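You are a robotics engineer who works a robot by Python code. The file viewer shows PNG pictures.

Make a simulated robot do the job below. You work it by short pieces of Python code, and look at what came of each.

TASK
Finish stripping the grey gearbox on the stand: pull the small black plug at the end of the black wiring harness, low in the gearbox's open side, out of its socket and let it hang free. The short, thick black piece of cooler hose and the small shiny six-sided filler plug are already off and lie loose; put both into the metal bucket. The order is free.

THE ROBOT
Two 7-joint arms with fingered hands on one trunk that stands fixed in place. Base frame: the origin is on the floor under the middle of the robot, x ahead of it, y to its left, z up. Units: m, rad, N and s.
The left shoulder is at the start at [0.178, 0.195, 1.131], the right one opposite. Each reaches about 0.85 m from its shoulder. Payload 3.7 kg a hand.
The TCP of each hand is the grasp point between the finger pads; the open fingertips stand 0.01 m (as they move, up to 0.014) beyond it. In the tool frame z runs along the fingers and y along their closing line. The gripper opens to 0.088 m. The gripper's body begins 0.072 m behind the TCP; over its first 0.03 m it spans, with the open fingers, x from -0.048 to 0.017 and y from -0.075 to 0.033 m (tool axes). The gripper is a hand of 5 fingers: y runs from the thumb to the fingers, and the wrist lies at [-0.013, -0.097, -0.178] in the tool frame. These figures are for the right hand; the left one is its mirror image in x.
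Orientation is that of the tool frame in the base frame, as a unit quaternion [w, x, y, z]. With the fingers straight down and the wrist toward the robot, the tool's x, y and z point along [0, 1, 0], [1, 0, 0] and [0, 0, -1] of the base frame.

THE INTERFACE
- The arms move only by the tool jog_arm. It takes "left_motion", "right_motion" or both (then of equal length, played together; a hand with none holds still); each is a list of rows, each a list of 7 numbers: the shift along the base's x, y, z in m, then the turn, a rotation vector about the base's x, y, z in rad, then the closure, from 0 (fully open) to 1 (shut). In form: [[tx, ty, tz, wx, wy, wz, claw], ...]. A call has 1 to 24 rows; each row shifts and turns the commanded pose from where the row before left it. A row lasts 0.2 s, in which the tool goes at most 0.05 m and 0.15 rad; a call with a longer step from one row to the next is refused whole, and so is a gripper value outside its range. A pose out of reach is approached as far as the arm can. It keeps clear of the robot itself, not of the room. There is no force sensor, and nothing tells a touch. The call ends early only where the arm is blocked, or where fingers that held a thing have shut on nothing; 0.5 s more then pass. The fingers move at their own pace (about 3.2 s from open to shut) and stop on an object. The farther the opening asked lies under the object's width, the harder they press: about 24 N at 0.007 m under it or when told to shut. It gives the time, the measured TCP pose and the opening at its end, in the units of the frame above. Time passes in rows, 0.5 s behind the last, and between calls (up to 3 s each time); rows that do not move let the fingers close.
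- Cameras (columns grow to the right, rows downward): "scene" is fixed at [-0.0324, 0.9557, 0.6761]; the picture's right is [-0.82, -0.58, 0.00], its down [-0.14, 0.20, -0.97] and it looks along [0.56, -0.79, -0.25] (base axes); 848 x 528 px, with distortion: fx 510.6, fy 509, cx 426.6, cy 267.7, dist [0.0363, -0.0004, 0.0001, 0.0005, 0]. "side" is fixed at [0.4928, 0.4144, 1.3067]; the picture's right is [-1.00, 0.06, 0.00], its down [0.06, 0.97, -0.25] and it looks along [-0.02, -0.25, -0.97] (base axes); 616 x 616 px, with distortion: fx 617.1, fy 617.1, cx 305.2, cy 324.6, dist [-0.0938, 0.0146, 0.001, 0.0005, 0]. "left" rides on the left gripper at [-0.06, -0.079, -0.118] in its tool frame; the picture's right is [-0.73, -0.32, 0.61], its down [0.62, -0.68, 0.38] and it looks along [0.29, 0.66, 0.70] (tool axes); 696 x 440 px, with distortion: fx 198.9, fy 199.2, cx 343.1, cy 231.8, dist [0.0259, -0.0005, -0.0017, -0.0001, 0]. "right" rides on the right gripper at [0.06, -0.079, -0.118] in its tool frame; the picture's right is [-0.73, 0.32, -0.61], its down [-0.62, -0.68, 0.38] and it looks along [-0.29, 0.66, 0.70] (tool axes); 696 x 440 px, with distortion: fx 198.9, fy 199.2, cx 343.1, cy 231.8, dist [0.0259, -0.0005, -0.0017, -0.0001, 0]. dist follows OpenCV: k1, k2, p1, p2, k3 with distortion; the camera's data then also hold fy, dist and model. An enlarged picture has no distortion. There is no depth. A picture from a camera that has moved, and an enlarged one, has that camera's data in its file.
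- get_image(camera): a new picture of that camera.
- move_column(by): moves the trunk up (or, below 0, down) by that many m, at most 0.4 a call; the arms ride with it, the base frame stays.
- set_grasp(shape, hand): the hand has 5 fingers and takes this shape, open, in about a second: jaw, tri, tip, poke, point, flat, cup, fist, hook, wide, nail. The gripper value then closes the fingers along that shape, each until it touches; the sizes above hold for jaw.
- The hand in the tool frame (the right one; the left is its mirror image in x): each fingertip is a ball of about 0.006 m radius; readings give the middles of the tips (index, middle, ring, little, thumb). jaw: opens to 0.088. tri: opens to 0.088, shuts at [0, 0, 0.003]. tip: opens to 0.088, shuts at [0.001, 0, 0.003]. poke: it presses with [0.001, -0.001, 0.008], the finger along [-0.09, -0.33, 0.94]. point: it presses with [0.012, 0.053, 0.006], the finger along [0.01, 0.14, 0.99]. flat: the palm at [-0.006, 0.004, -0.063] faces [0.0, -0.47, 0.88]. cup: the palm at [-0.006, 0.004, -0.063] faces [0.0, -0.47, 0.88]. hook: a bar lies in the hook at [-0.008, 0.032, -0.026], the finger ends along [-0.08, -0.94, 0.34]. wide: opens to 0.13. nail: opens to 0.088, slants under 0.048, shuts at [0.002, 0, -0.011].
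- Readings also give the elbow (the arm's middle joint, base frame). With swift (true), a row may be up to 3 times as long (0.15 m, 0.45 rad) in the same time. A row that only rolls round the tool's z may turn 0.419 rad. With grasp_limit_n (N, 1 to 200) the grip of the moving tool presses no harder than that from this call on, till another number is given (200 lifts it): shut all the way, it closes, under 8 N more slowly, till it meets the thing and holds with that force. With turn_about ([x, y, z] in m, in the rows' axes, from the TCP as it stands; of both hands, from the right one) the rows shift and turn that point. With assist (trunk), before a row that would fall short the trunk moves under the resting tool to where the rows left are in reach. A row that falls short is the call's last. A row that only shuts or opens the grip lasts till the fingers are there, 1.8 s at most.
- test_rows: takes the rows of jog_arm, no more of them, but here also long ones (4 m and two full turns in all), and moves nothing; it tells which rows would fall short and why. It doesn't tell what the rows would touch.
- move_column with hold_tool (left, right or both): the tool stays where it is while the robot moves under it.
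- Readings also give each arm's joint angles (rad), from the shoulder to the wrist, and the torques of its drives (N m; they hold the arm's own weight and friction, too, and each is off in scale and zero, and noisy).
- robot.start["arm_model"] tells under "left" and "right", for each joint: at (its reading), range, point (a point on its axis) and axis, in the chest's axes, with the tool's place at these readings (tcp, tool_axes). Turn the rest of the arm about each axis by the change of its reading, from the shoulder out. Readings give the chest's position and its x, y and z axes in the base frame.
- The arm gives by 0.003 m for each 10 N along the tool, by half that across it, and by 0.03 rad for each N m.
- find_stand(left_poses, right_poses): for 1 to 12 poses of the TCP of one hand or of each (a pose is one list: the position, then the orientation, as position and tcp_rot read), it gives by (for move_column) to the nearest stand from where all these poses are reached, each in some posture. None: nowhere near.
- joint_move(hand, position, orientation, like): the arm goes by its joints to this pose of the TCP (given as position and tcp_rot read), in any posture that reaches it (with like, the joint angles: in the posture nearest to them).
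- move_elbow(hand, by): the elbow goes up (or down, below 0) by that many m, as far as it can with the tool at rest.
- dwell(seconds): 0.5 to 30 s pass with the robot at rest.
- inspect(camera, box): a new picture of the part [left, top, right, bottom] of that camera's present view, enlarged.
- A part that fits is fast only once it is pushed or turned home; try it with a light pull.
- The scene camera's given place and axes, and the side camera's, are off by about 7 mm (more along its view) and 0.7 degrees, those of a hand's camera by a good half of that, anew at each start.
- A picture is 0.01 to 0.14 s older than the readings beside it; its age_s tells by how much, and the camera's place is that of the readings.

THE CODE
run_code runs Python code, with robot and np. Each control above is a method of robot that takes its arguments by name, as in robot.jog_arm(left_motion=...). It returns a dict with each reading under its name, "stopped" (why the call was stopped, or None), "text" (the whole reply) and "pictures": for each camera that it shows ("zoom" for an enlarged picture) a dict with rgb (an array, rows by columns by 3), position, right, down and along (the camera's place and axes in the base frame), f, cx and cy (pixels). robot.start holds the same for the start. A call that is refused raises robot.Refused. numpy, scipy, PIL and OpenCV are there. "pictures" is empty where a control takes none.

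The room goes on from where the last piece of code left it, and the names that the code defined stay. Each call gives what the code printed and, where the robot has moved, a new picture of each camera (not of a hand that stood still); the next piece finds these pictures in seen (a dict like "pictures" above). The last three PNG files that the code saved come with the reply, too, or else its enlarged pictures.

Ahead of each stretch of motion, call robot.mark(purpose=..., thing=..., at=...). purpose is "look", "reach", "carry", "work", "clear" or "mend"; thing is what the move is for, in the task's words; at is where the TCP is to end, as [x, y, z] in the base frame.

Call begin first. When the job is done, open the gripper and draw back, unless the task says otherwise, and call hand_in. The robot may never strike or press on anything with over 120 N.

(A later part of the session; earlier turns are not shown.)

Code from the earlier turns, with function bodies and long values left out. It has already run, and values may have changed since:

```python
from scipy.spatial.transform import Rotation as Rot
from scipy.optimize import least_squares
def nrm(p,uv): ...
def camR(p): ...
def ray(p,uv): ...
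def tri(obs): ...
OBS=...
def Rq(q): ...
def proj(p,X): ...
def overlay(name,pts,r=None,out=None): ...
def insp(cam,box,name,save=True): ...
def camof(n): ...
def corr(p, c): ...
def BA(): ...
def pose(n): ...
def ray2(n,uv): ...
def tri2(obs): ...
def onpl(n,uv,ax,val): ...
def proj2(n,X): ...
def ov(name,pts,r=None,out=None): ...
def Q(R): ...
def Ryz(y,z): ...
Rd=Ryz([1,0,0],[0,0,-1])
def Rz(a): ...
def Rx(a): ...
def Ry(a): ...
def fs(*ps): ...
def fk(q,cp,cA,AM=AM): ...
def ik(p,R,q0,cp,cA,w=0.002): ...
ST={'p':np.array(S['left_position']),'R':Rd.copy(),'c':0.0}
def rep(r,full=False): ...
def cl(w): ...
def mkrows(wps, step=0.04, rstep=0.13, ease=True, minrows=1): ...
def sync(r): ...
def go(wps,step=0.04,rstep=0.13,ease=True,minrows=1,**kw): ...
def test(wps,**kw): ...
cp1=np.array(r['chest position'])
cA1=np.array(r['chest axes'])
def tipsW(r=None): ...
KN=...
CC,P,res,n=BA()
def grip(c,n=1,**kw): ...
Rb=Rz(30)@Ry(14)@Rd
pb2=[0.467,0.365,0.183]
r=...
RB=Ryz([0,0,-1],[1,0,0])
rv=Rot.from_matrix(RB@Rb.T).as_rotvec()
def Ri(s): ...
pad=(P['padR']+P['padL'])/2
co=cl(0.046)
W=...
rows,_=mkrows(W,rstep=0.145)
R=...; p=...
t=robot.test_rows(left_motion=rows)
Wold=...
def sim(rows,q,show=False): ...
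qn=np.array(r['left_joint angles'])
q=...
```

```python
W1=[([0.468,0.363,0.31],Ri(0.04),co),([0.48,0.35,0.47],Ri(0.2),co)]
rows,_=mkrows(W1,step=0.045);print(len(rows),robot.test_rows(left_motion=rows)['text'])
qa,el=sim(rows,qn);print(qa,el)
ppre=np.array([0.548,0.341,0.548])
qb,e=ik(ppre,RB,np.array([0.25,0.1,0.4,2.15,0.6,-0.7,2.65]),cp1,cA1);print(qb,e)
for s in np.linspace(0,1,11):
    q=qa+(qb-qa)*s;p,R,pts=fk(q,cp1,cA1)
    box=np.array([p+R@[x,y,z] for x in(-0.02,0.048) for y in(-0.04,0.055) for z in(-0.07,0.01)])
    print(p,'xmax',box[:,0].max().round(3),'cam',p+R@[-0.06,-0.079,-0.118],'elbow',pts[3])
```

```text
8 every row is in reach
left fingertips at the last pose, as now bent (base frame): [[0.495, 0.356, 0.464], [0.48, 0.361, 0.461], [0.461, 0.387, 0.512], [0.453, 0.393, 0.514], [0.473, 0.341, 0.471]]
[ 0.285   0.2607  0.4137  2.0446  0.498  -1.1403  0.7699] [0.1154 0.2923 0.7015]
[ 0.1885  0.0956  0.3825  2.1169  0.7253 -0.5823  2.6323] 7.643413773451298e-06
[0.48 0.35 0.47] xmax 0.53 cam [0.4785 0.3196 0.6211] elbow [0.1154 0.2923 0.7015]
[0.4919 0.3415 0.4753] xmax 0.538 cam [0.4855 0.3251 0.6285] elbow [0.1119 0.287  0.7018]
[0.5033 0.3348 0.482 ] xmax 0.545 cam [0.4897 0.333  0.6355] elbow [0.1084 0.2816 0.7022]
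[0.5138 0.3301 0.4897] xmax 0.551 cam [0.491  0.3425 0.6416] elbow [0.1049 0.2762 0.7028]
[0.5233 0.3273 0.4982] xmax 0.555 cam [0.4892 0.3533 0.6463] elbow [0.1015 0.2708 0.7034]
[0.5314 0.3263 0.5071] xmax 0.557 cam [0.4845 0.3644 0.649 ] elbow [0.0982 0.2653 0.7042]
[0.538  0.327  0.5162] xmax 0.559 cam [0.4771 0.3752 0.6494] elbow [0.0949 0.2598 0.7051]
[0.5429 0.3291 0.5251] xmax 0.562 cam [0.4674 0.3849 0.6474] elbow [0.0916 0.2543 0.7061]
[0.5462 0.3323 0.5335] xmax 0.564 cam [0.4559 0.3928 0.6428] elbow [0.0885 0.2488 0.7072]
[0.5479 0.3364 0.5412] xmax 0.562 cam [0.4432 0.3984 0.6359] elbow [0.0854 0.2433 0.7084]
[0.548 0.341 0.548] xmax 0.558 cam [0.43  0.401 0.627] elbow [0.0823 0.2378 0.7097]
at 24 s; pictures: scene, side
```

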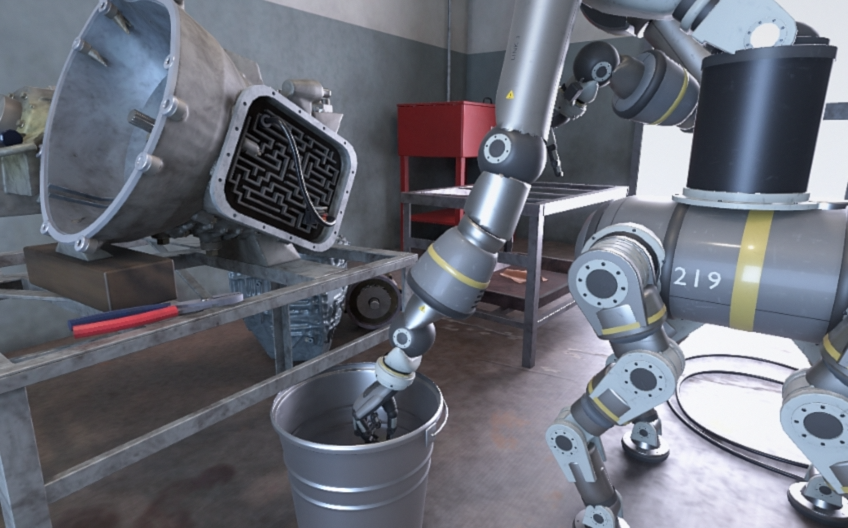

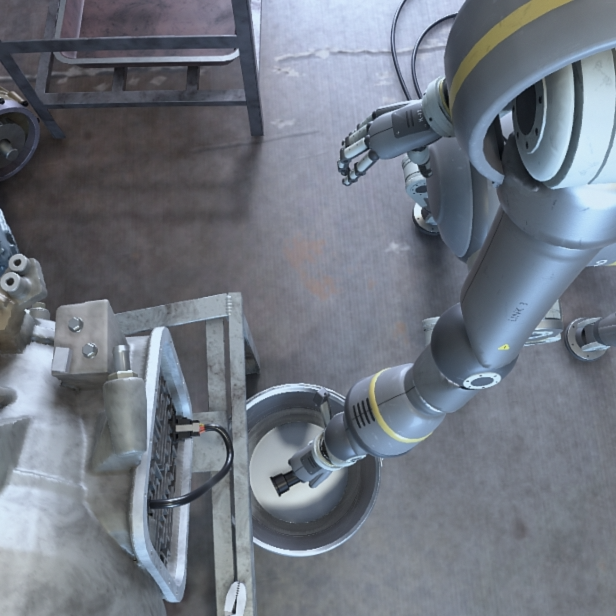

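```python
robot.mark(purpose="clear",thing="six-sided filler plug",at=pb2)
r=grip(cl(0.04))
robot.mark(purpose="reach",thing="small black plug of the wiring harness",at=[0.614,0.341,0.548])
r=go(W1,step=0.045)
ppre=np.array([0.543,0.341,0.548])
if not r['stopped']:
    qb,e=ik(ppre,RB,qb,cp1,cA1)
    try:
        r=robot.joint_move(hand='left',position=ppre.tolist(),orientation=Q(RB),like=qb.tolist());rep(r);sync(r)
    except robot.Refused as ex: print('refused',ex)
    insp('side',[235,380,395,560],'d9')
    insp('scene',[290,180,410,260],'s14',False);ov('s14',tipsW()+[P['padR'],P['padL']],0.006)
    insp('left',[310,210,430,330],'l16',False);ov('l16',tipsW()+[P['padR'],P['padL']])
```

```text
stopped None t 26.1 pos [0.4674, 0.3663, 0.1829] rot [-0.061, 0.495, 0.86, -0.105] w 0.0404
 q [0.86, 0.264, -0.007, 0.565, 0.246, -0.171, 0.358] tau [2.55, 5.81, 1.51, 2.07, 0.02, 0.21, -0.01] elbow [0.2942, 0.2816, 0.6523] chest [0.2691, -0.0001, 0.9906] [0.6084, 0.0, -0.7936] [-0.005, 0.411]
 tips [[-0.0084, 0.0262, 0.0026], [0.0083, 0.0258, 0.0034], [0.0204, -0.0059, -0.0474], [0.0319, -0.0071, -0.0544], [0.0005, -0.0265, 0.0027]]
stopped None t 28.2 pos [0.481, 0.3517, 0.4699] rot [0.083, 0.313, 0.917, -0.235] w 0.0457
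 q [0.295, 0.255, 0.421, 2.04, 0.499, -1.148, 0.757] tau [-2.41, 4.96, 3.58, 5.45, 0.04, 0.32, -0.05] elbow [0.1204, 0.2923, 0.702] chest [0.2691, -0.0001, 0.9905] [0.6084, 0.0, -0.7936] [-0.005, 0.411]
 tips [[-0.0081, 0.0289, 0.004], [0.0082, 0.0288, 0.0032], [0.0204, -0.0059, -0.0474], [0.0297, -0.0067, -0.0523], [-0.001, -0.0289, 0.003]]
stopped None t 30.8 pos [0.5433, 0.3403, 0.548] rot [-0.501, 0.499, -0.498, 0.502] w 0.0457
 q [0.164, 0.122, 0.365, 2.117, 0.721, -0.545, 2.663] tau [-4.3, 3.26, 2.5, 5.62, 0.25, 0.51, -0.07] elbow [0.0766, 0.244, 0.7155] chest [0.2688, -0.0001, 0.991] [0.6094, 0.0, -0.7929] [-0.005, 0.411]
 tips [[-0.0081, 0.0289, 0.004], [0.0082, 0.0288, 0.0032], [0.0204, -0.0059, -0.0474], [0.0297, -0.0067, -0.0523], [-0.001, -0.0289, 0.003]]
at 31 s; pictures: scene, left, side, d9.png, s14_o.png, l16_o.png
```

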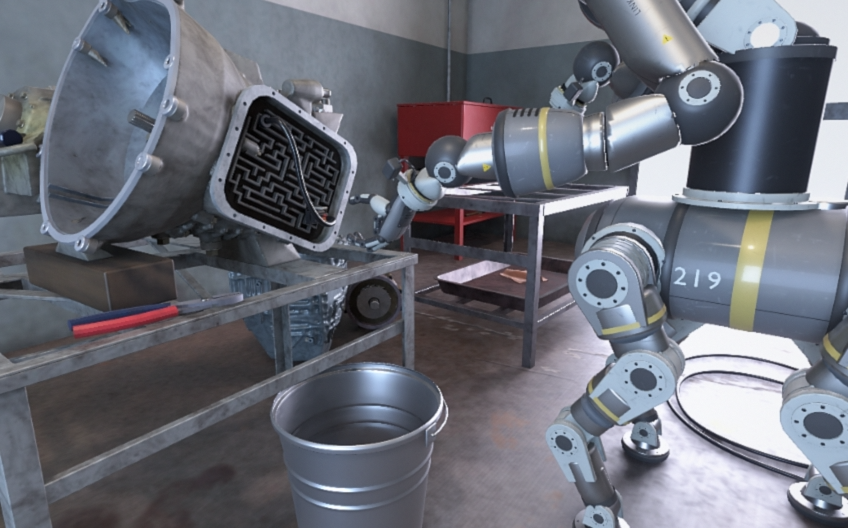

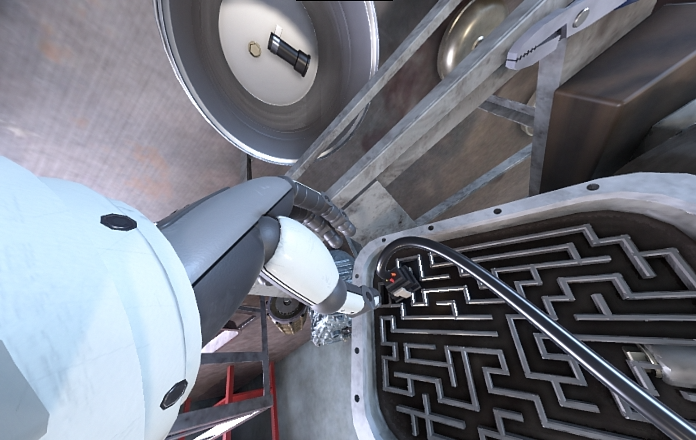

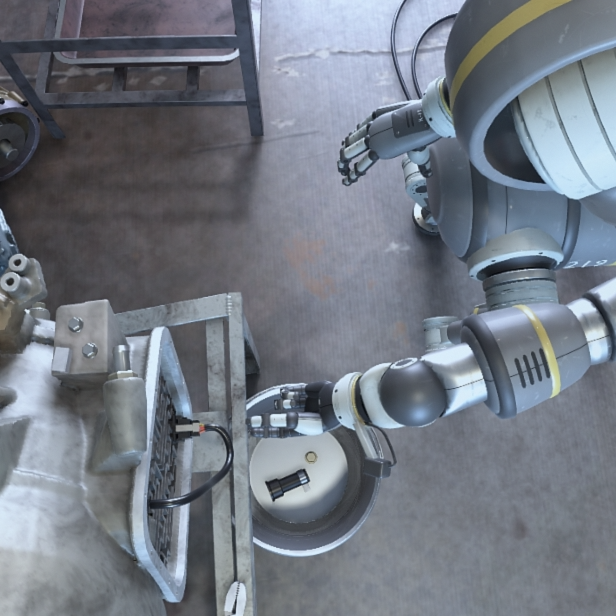

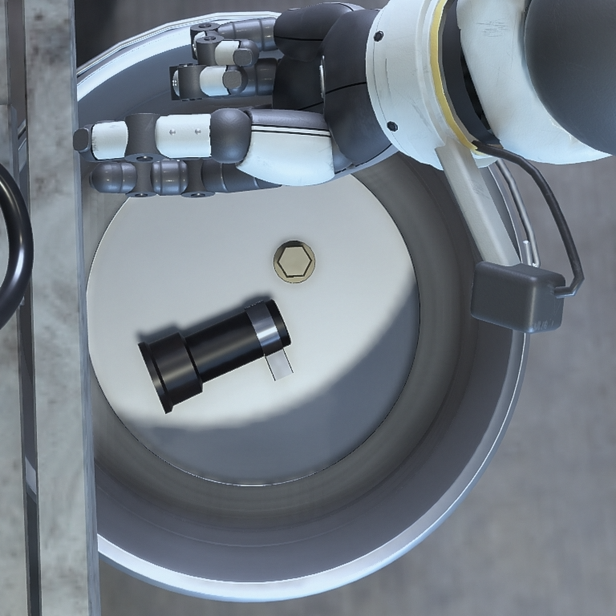

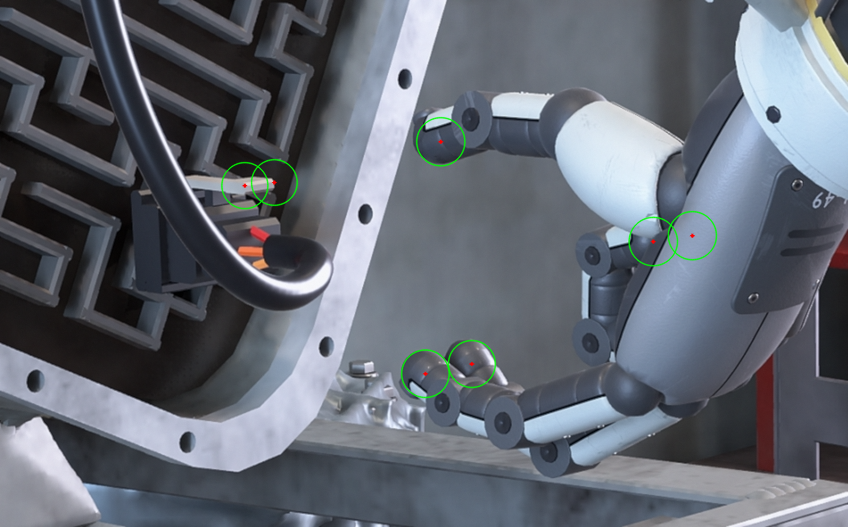

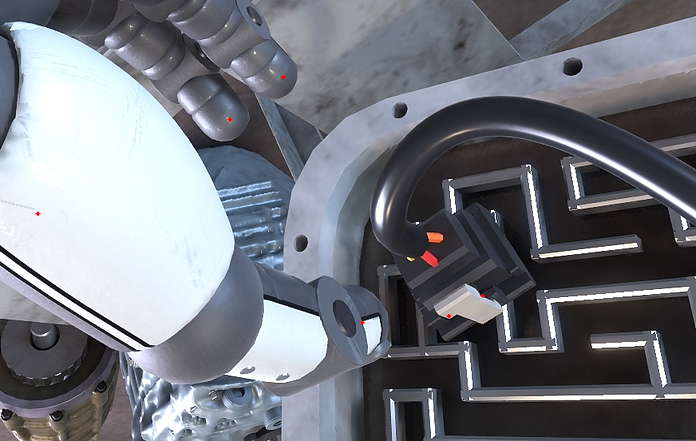

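```python
insp('side',[180,380,280,480],'d10')
insp('left',[375,262,425,306],'l17')
insp('scene',[300,188,390,248],'s15')
```

```text
at 31 s; pictures: d10.png, l17.png, s15.png
```

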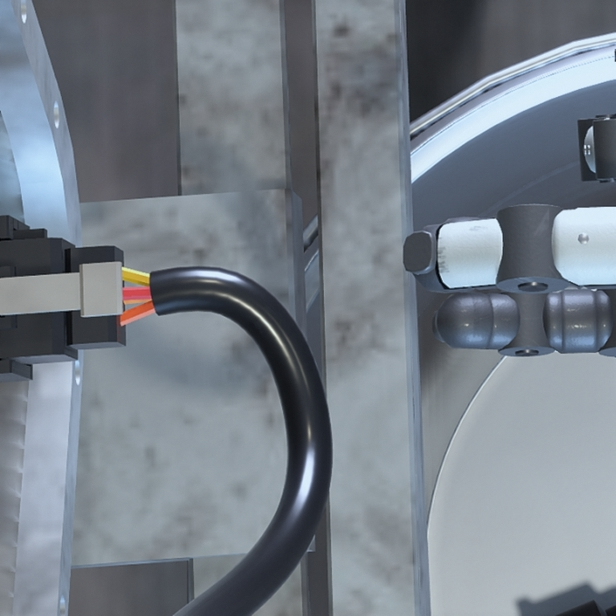

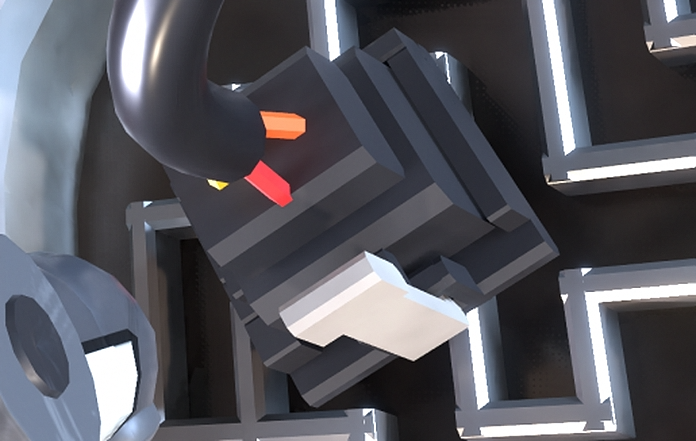

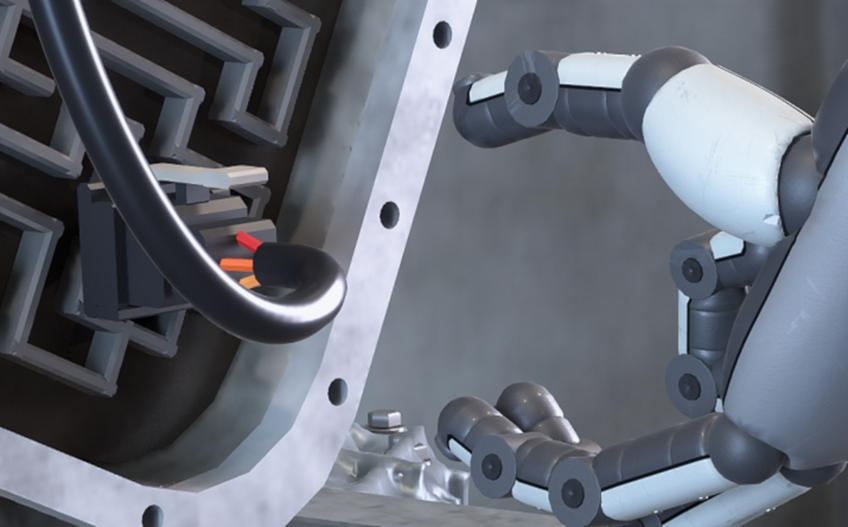

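```python
T=tipsW()
print('reading',T[4],T[0],T[1])
print('thumb',tri2([('d10',(443,258)),('s15',(486,114)),('l16',(360,320))]))
print('index',tri2([('d10',(464,320)),('s15',(468,426)),('l16',(276,76))]))
OBS['padR'].append(('l17',(286,327)));OBS['padL'].append(('l17',(374,269)));OBS['latR'].append(('l17',(414,361)));OBS['latL'].append(('l17',(467,326)))
OBS['R4'].append(('l16',(301,243)));OBS['h3'].append(('l16',(400,110)));OBS['h4'].append(('l16',(572,67)))
OBS['fill'].append(('l12',(354,203)))
KN+=[('d10',(443,258),T[4]),('s15',(486,114),T[4]),('l16',(360,320),T[4]),('d10',(464,320),T[0]),('s15',(468,426),T[0]),('l16',(276,76),T[0]),('s15',(526,412),T[1]),('l16',(227,118),T[1])]
CC,P,res,n=BA()
for k in CC: print(k,CC[k])
for k in ['padR','padL','latR','latL','hose','fill','corner','h3','R4']: print(k,P[k])
print(np.abs(res[:2*n]*0.4).max(),np.std(res[:2*n]*0.4)); print(np.round(res[2*n:-24]*0.8,1))
th_=tri2([('d10',(443,258)),('s15',(486,114))]);ix_=tri2([('d10',(464,320)),('s15',(468,426))])
print('thumb',th_,'index',ix_)
print('pad',tri2([('d10',(122,263)),('s15',(267,169))]),tri2([('d10',(123,315)),('s15',(229,174))]),onpl('d10',(101,290),2,P['padL'][2]))
```

```text
reading [0.5461 0.3414 0.5769] [0.5475 0.3483 0.5191] [0.5467 0.332  0.5192]
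thumb (array([0.5468, 0.3413, 0.5769]), [0.1, 0.7, 0.8])
index (array([0.5474, 0.3481, 0.5188]), [0.7, 0.7, 1.2])
scene [ 0.0004  0.0013 -0.001   0.0061  0.006  -0.0047]
side [ 0.0017  0.0016  0.0011 -0.0007  0.0058  0.0092]
left [-0.0026  0.005   0.005  -0.0079 -0.0083 -0.0046]
right [-0.003  -0.0025 -0.004   0.0026  0.0085  0.0011]
padR [0.6105 0.3348 0.56  ]
padL [0.6107 0.3451 0.5601]
latR [0.639  0.3363 0.5595]
latL [0.6388 0.3434 0.5598]
hose [0.5849 0.1595 0.5351]
fill [0.58   0.2695 0.4653]
corner [0.5601 0.139  0.4498]
h3 [0.6317 0.3502 0.4907]
R4 [0.6315 0.2974 0.509 ]
0.9108776371996585 0.26473158297998023
[-0.  -0.6  1.3 -0.1 -0.5 -0.4  0.4 -0.  -0.2  0.5  0.1  0.2  0.7 -0.   0.3  0.7 -1.8 -0.7 -0.6  0.2 -2.6 -0.1 -2.1 -0.7  0.4 -0.5 -1.3  0.1 -1.  -0.7 -1.5
 -1.8 -0.1  0.8 -0.3 -0.1 -1.   0.1 -0.7  0.7 -1.1 -0.5  0.3 -0.1 -0.3 -0.2 -0.8 -0.1]
thumb (array([0.5461, 0.3407, 0.5768]), [0.1, 0.1]) index (array([0.5467, 0.3476, 0.5186]), [0.0, 0.0])
pad (array([0.6103, 0.3353, 0.5609]), [0.0, 0.0]) (array([0.6104, 0.3454, 0.561 ]), [0.0, 0.0]) [0.6147 0.3401 0.5601]
at 31 s; pictures: none, as the robot has not moved
```

```python
ST['R']=RB.copy()
pg=np.array([0.6138,0.3406,0.5478])
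robot.mark(purpose="reach",thing="small black plug of the wiring harness",at=pg.tolist())
r=go([([0.595,0.3406,0.5478],RB,cl(0.042)),(pg,RB,cl(0.036))],step=0.015)
def look3(tag):
    insp('side',[165,395,245,465],'d'+tag)
    insp('scene',[285,190,365,245],'s'+tag)
    insp('left',[315,215,425,315],'l'+tag)
look3('20')
```

```text
stopped None t 32.5 pos [0.6137, 0.3421, 0.5466] rot [-0.5, 0.498, -0.5, 0.501] w 0.0368
 q [0.394, 0.115, 0.347, 2.032, 0.597, -0.675, 2.724] tau [-0.65, 4.13, 2.35, 6.4, 0.1, 0.37, 0.01] elbow [0.1397, 0.245, 0.6745] chest [0.2683, 0.0005, 0.9897] [0.6074, 0.0, -0.7944] [-0.005, 0.411]
 tips [[-0.0067, 0.0234, 0.0026], [0.0086, 0.0238, 0.0032], [0.0204, -0.0059, -0.0474], [0.0297, -0.0067, -0.0523], [-0.0004, -0.0231, 0.0017]]
at 32 s; pictures: scene, left, side, d20.png, s20.png, l20.png
```

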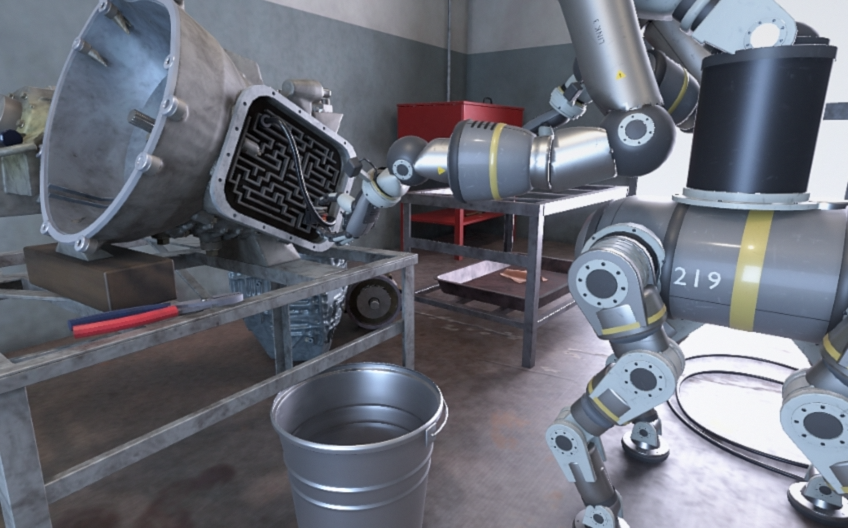

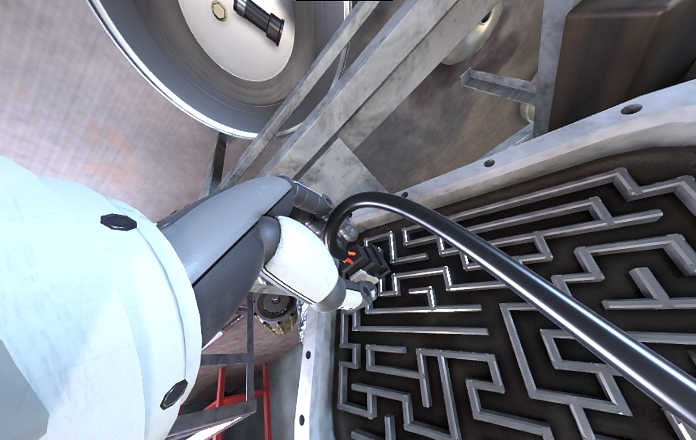

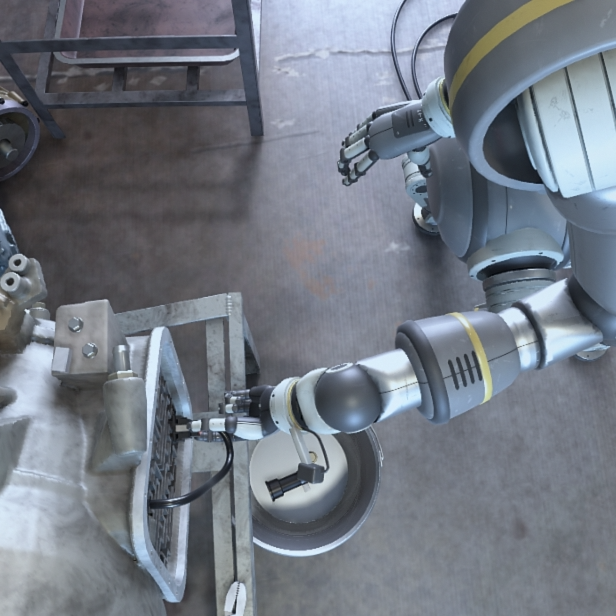

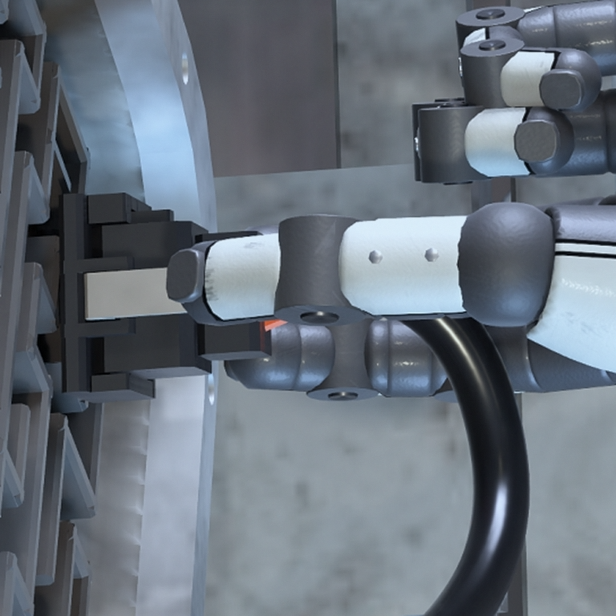

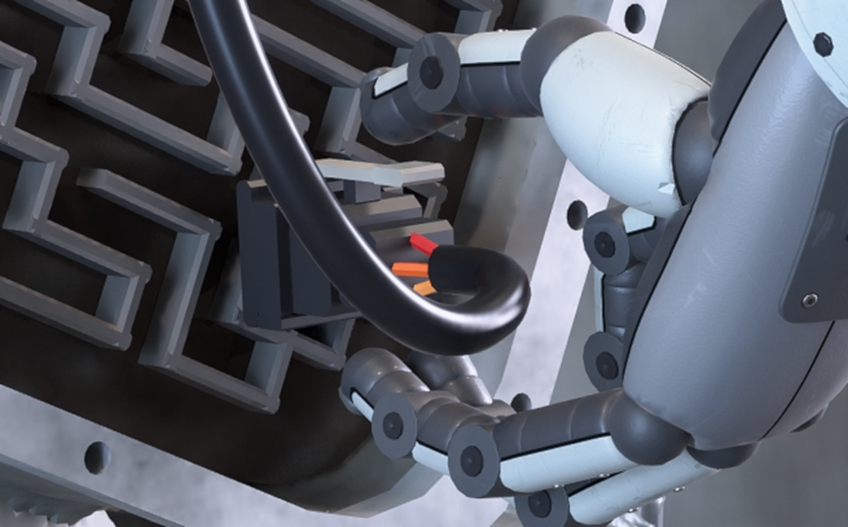

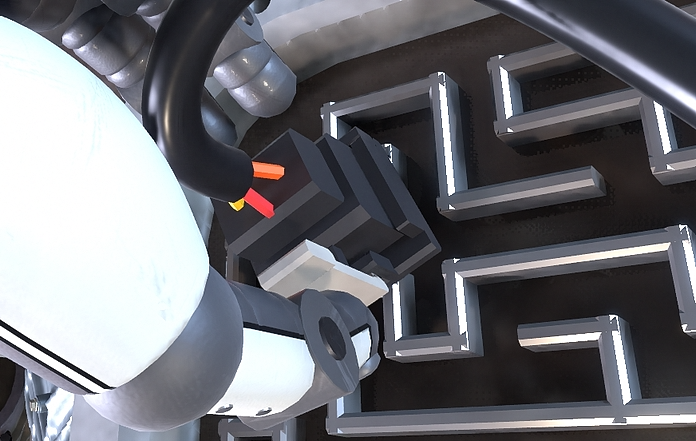

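```python
print('thumb',tri2([('d20',(214,284)),('s20',(394,110))]))
print('index',tri2([('d20',(259,353)),('s20',(374,381))]))
print('rear block',[onpl('d7',uv,2,0.5503) for uv in [(321,221),(410,216),(325,412),(415,406)]])
print('pad',[onpl('d7',uv,2,0.5606) for uv in [(340,253),(343,356),(422,248),(425,351)]])
```

```text
thumb (array([0.6169, 0.3406, 0.5708]), [0.1, 0.1])
index (array([0.6181, 0.3474, 0.5224]), [0.2, 0.2])
rear block [array([0.6221, 0.3305, 0.5503]), array([0.6132, 0.3306, 0.5503]), array([0.6223, 0.3494, 0.5503]), array([0.6133, 0.3495, 0.5503])]
pad [array([0.6186, 0.3349, 0.5606]), array([0.6185, 0.345 , 0.5606]), array([0.6105, 0.335 , 0.5606]), array([0.6105, 0.3451, 0.5606])]
at 32 s; pictures: none, as the robot has not moved
```

```python
robot.mark(purpose="work",thing="latch of the small black plug",at=pg.tolist())
r=grip(1.0,grasp_limit_n=18)
look3('21')
```

```text
stopped None t 34.2 pos [0.6137, 0.3419, 0.5466] rot [-0.501, 0.498, -0.499, 0.502] w 0.0182
 q [0.393, 0.117, 0.347, 2.032, 0.599, -0.675, 2.724] tau [-0.77, 3.69, 2.71, 6.72, 0.19, 0.81, -0.09] elbow [0.1397, 0.245, 0.6745] chest [0.2684, 0.0005, 0.9897] [0.6073, 0.0, -0.7945] [-0.005, 0.411]
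 tips [[-0.0071, 0.0134, 0.0041], [0.0074, 0.014, 0.0024], [0.0215, -0.005, -0.0498], [0.0301, -0.0065, -0.0556], [-0.0002, -0.015, 0.0018]]
at 34 s; pictures: scene, left, side, d21.png, s21.png, l21.png
```

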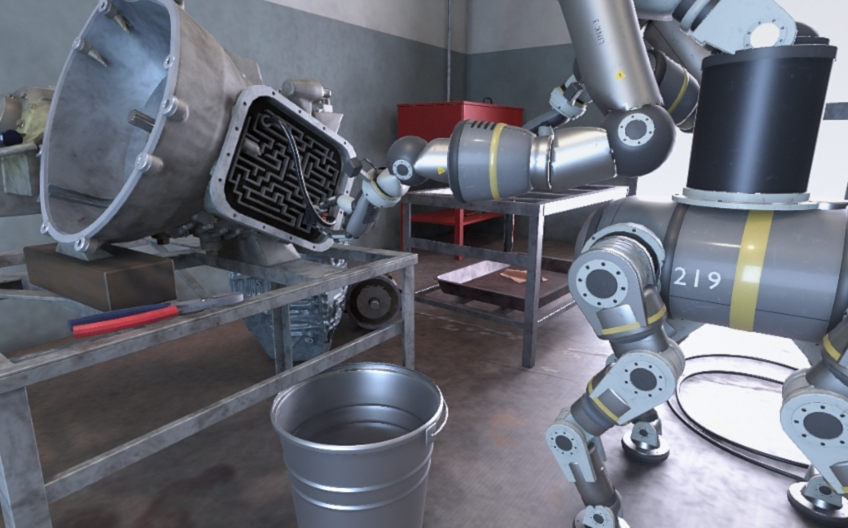

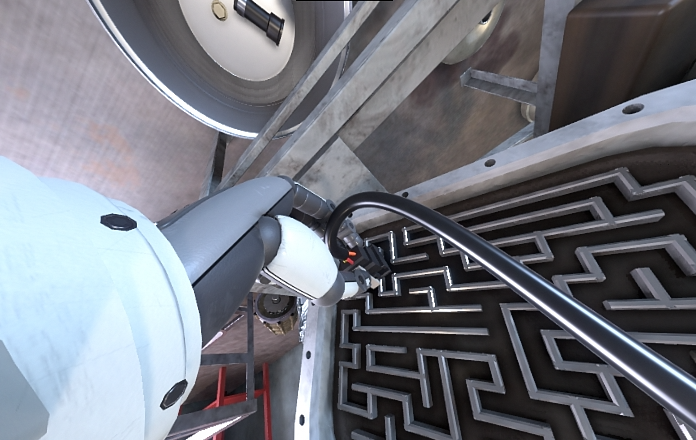

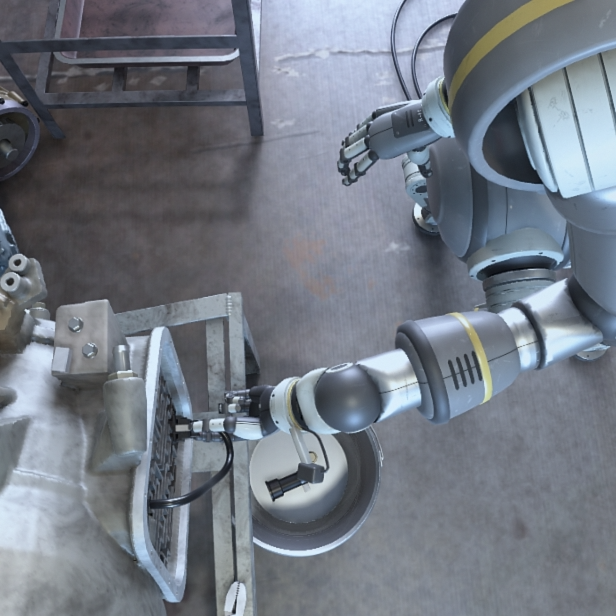

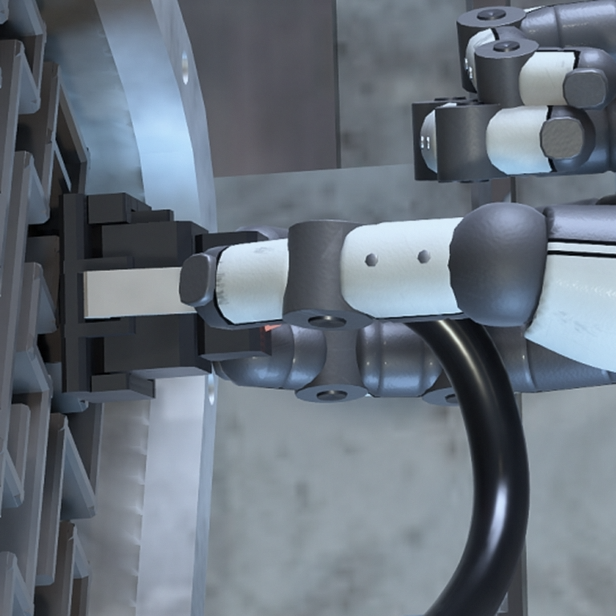

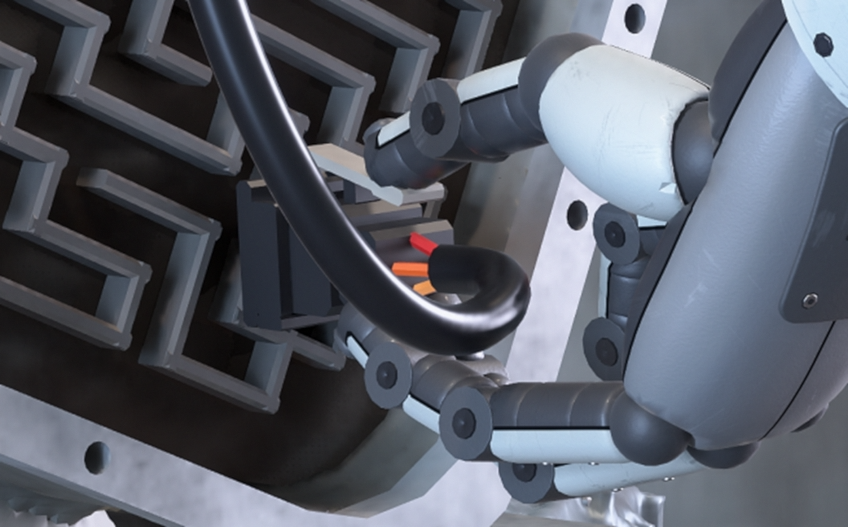

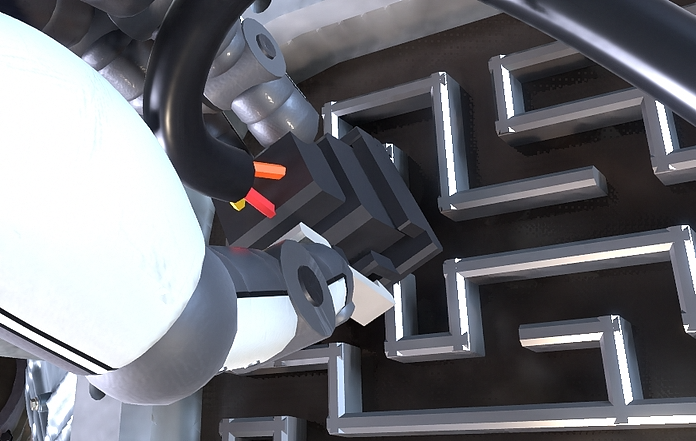

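```python
robot.mark(purpose="work",thing="small black plug out of its socket",at=(pg+[-0.035,0,0]).tolist())
r=go([(pg+[-0.010,0,0],RB,None)],step=0.002,ease=False)
look3('22')
```

```text
stopped None t 35.9 pos [0.603, 0.3411, 0.5483] rot [-0.501, 0.498, -0.499, 0.501] w 0.0166
 q [0.361, 0.115, 0.354, 2.049, 0.614, -0.663, 2.716] tau [-0.71, 3.37, 2.5, 6.5, 0.07, 0.45, -0.01] elbow [0.1283, 0.2442, 0.6786] chest [0.2684, 0.0005, 0.9897] [0.6073, 0.0, -0.7945] [-0.005, 0.411]
 tips [[-0.0071, 0.0134, 0.0041], [0.0065, 0.0143, 0.0016], [0.0205, -0.005, -0.0539], [0.0311, -0.0057, -0.058], [-0.0002, -0.015, 0.0018]]
at 36 s; pictures: scene, left, side, d22.png, s22.png, l22.png
```

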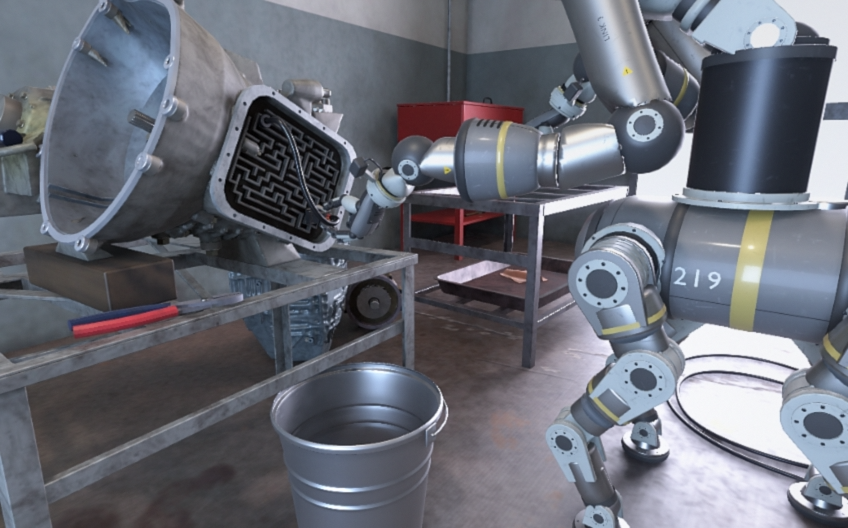

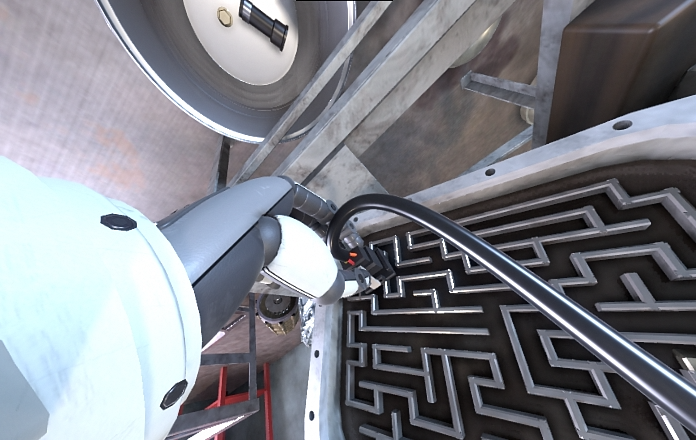

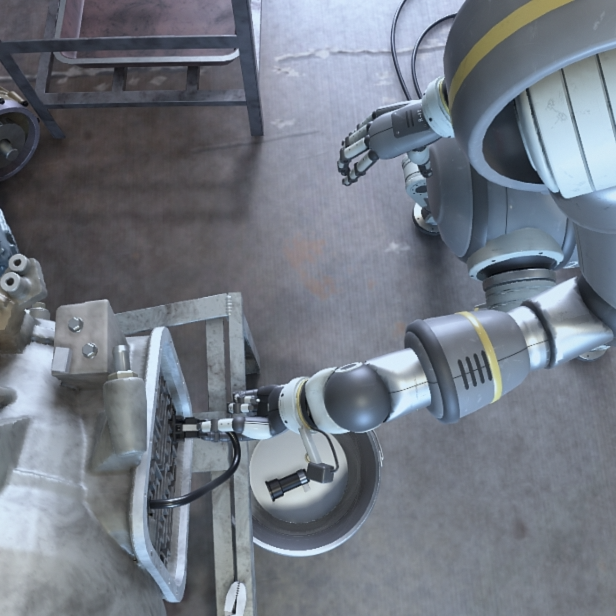

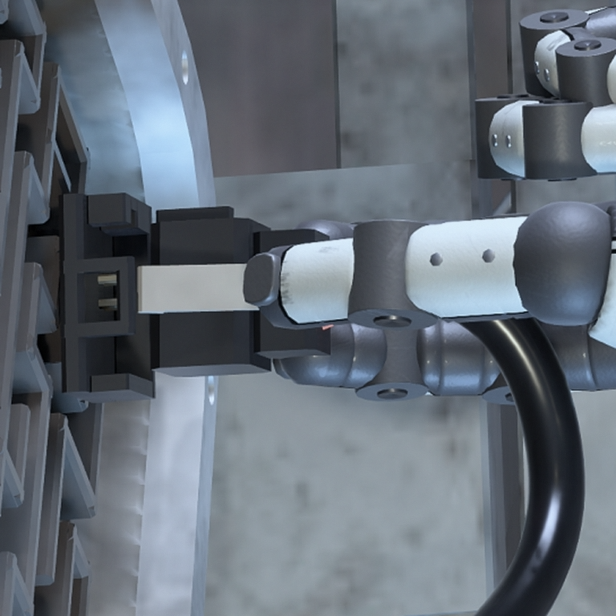

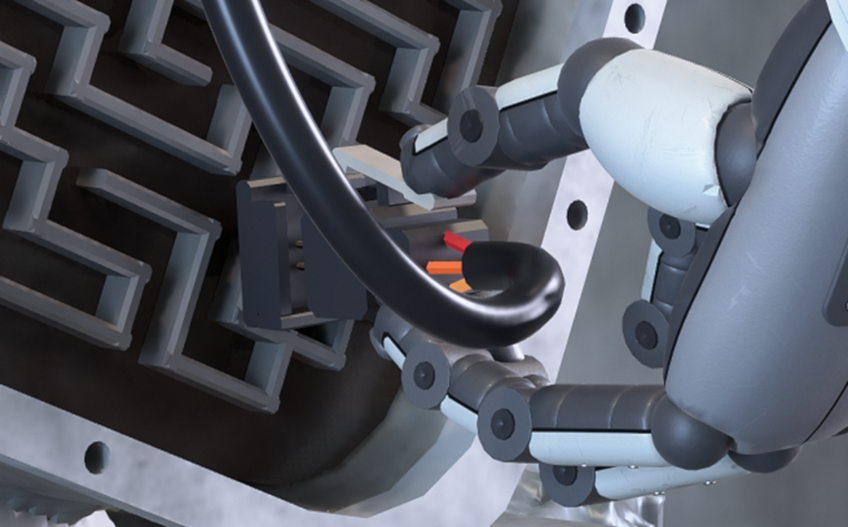

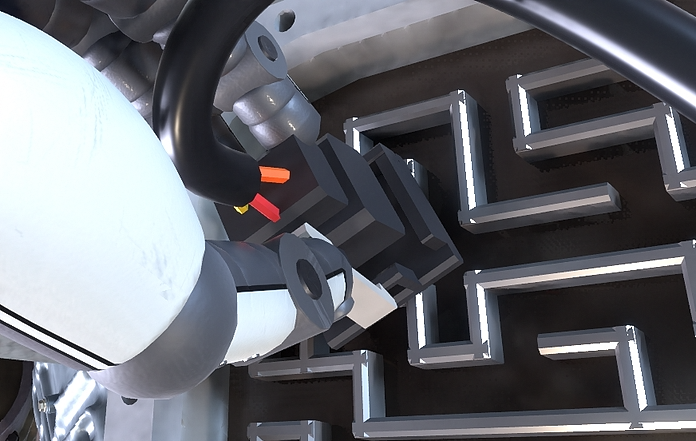

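```python
pr=np.array([0.574,0.360,0.532])
W=[(pg+[-0.026,0,0],RB,None),([0.579,0.344,0.545],Ri(0.98),None),(pr,Ri(0.9),None)]
rows,_=mkrows(W,step=0.007,rstep=0.08)
t=robot.test_rows(left_motion=rows)['text'];print(t,sim(rows,np.array(r['left_joint angles'])))
if 'every row' in t:
    robot.mark(purpose="work",thing="small black plug out of its socket",at=pr.tolist())
    r=go(W,step=0.007,rstep=0.08)
    insp('side',[145,385,305,525],'d23')
    insp('scene',[260,160,400,265],'s23')
```

```text
every row is in reach
left fingertips at the last pose, as now bent (base frame): [[0.578, 0.37, 0.519], [0.574, 0.356, 0.517], [0.516, 0.351, 0.537], [0.51, 0.342, 0.537], [0.576, 0.358, 0.547]] (array([ 0.2287,  0.3487,  0.3132,  1.9945,  0.7796, -0.55  ,  2.5324]), array([0.1067, 0.3173, 0.7174]))
stopped None t 37.8 pos [0.5731, 0.3613, 0.5308] rot [0.473, -0.414, 0.599, -0.496] w 0.0166
 q [0.229, 0.354, 0.309, 1.991, 0.777, -0.546, 2.541] tau [-2.62, 4.85, 3.58, 5.44, 0.04, 0.27, 0.02] elbow [0.1049, 0.3173, 0.7175] chest [0.2679, 0.0003, 0.9915] [0.6094, 0.0, -0.7929] [-0.005, 0.411]
 tips [[-0.0074, 0.0132, 0.0032], [0.0076, 0.0133, 0.0028], [0.021, -0.0042, -0.055], [0.0314, -0.0054, -0.0585], [0.0009, -0.0153, 0.0012]]
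at 38 s; pictures: scene, left, side, d23.png, s23.png
```

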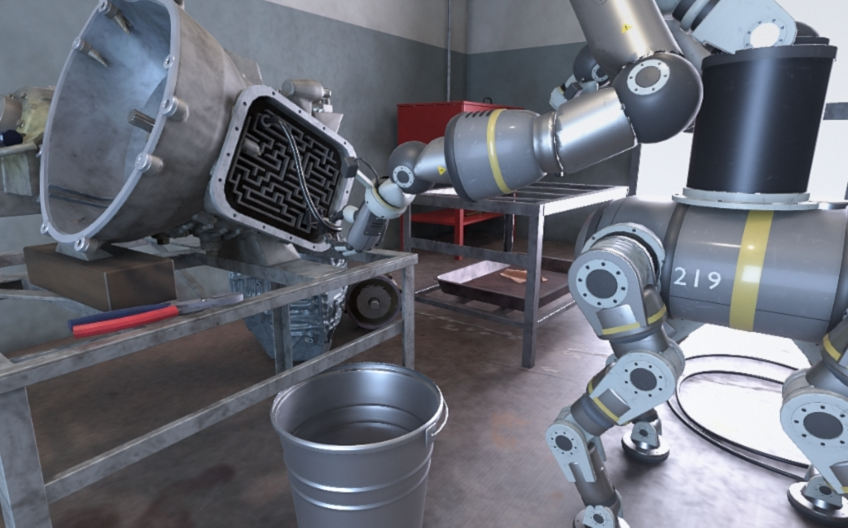

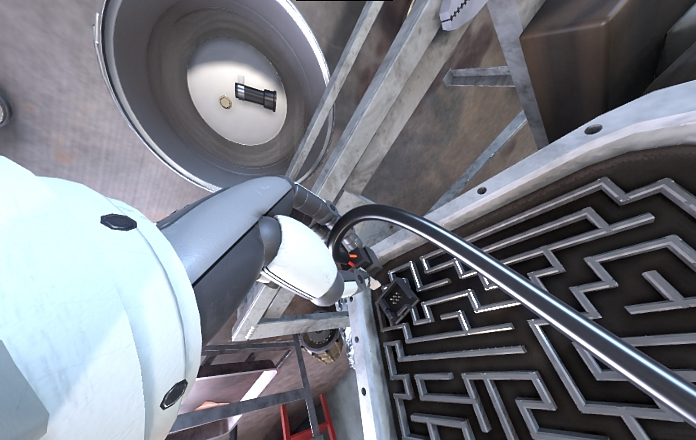

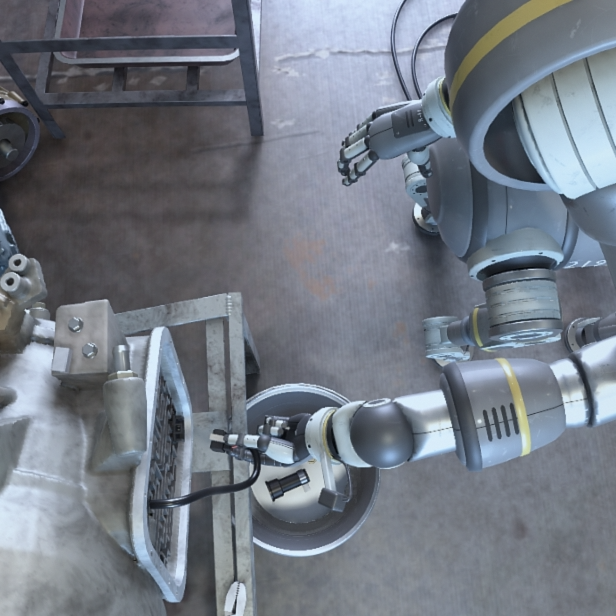

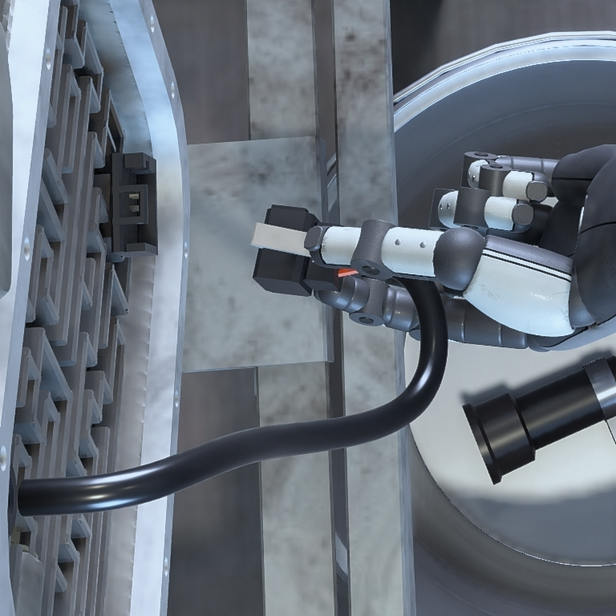

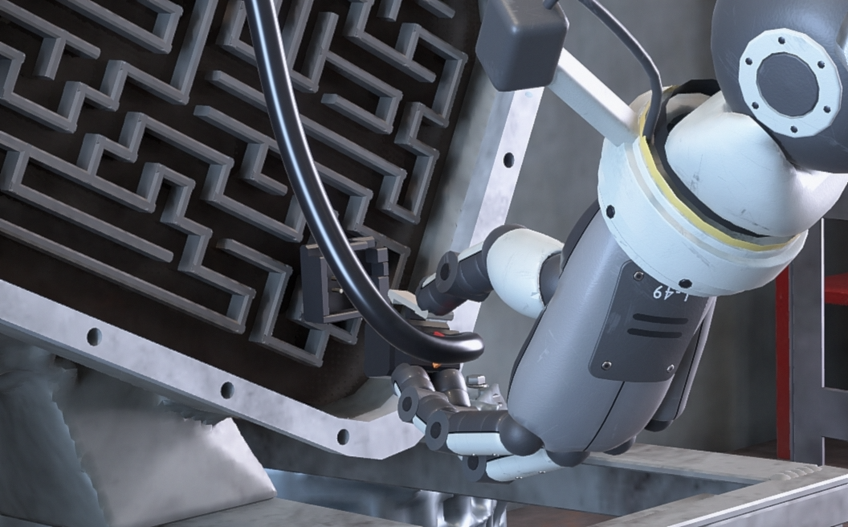

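```python
robot.mark(purpose="clear",thing="small black plug",at=[0.49,0.33,0.53])
r=grip(cl(0.052))
insp('side',[145,385,305,525],'d24')
insp('scene',[260,160,400,265],'s24')
```

```text
stopped None t 39.6 pos [0.5729, 0.361, 0.531] rot [0.473, -0.414, 0.599, -0.496] w 0.0499
 q [0.229, 0.353, 0.311, 1.991, 0.777, -0.546, 2.543] tau [-2.31, 5.71, 3.64, 5.44, 0.12, 0.44, -0.03] elbow [0.1081, 0.3188, 0.7178] chest [0.2679, 0.0003, 0.9915] [0.6094, 0.0, -0.7929] [-0.005, 0.411]
 tips [[-0.0074, 0.032, 0.0034], [0.0069, 0.0313, 0.0026], [0.0207, -0.0058, -0.0465], [0.0303, -0.0076, -0.0515], [0.0005, -0.0323, 0.0022]]
at 40 s; pictures: scene, left, side, d24.png, s24.png
```

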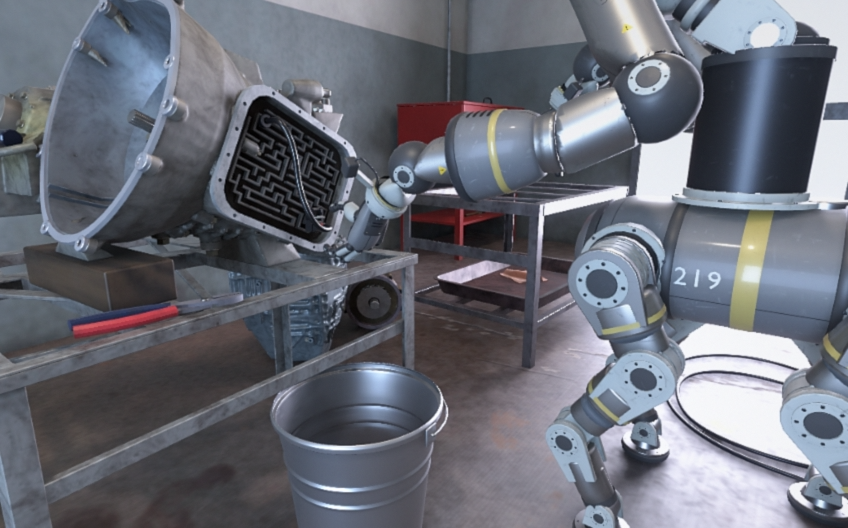

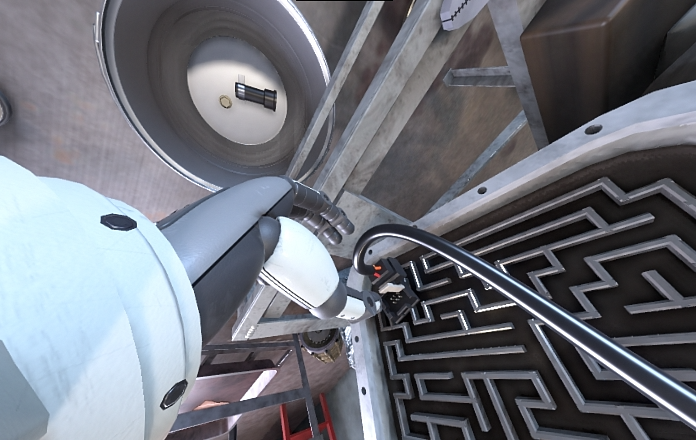

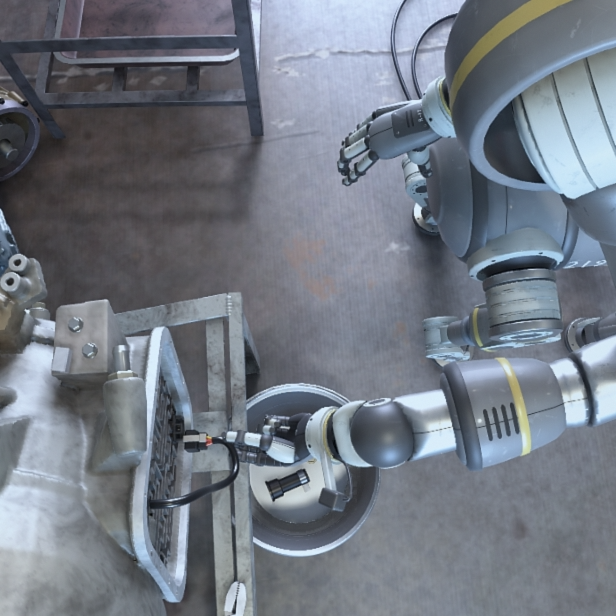

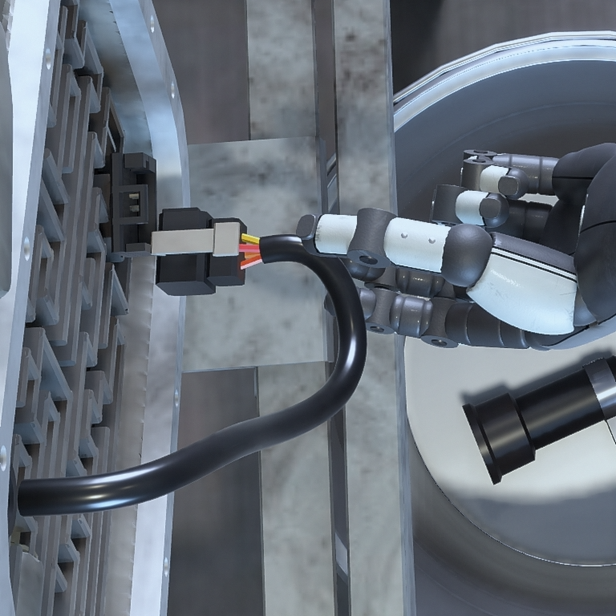

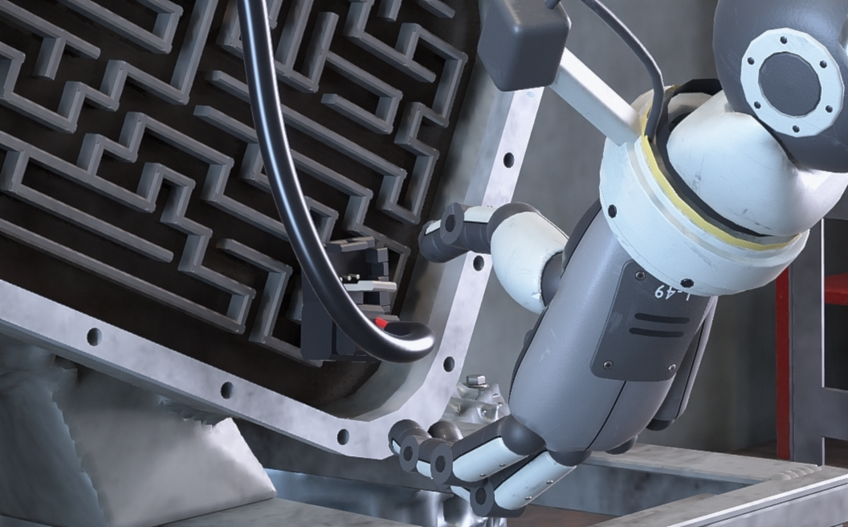

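```python
insp('side',[165,408,220,460],'d25')
insp('scene',[290,200,345,240],'s25')
insp('left',[360,248,430,328],'l25')
```

```text
at 40 s; pictures: d25.png, s25.png, l25.png
```

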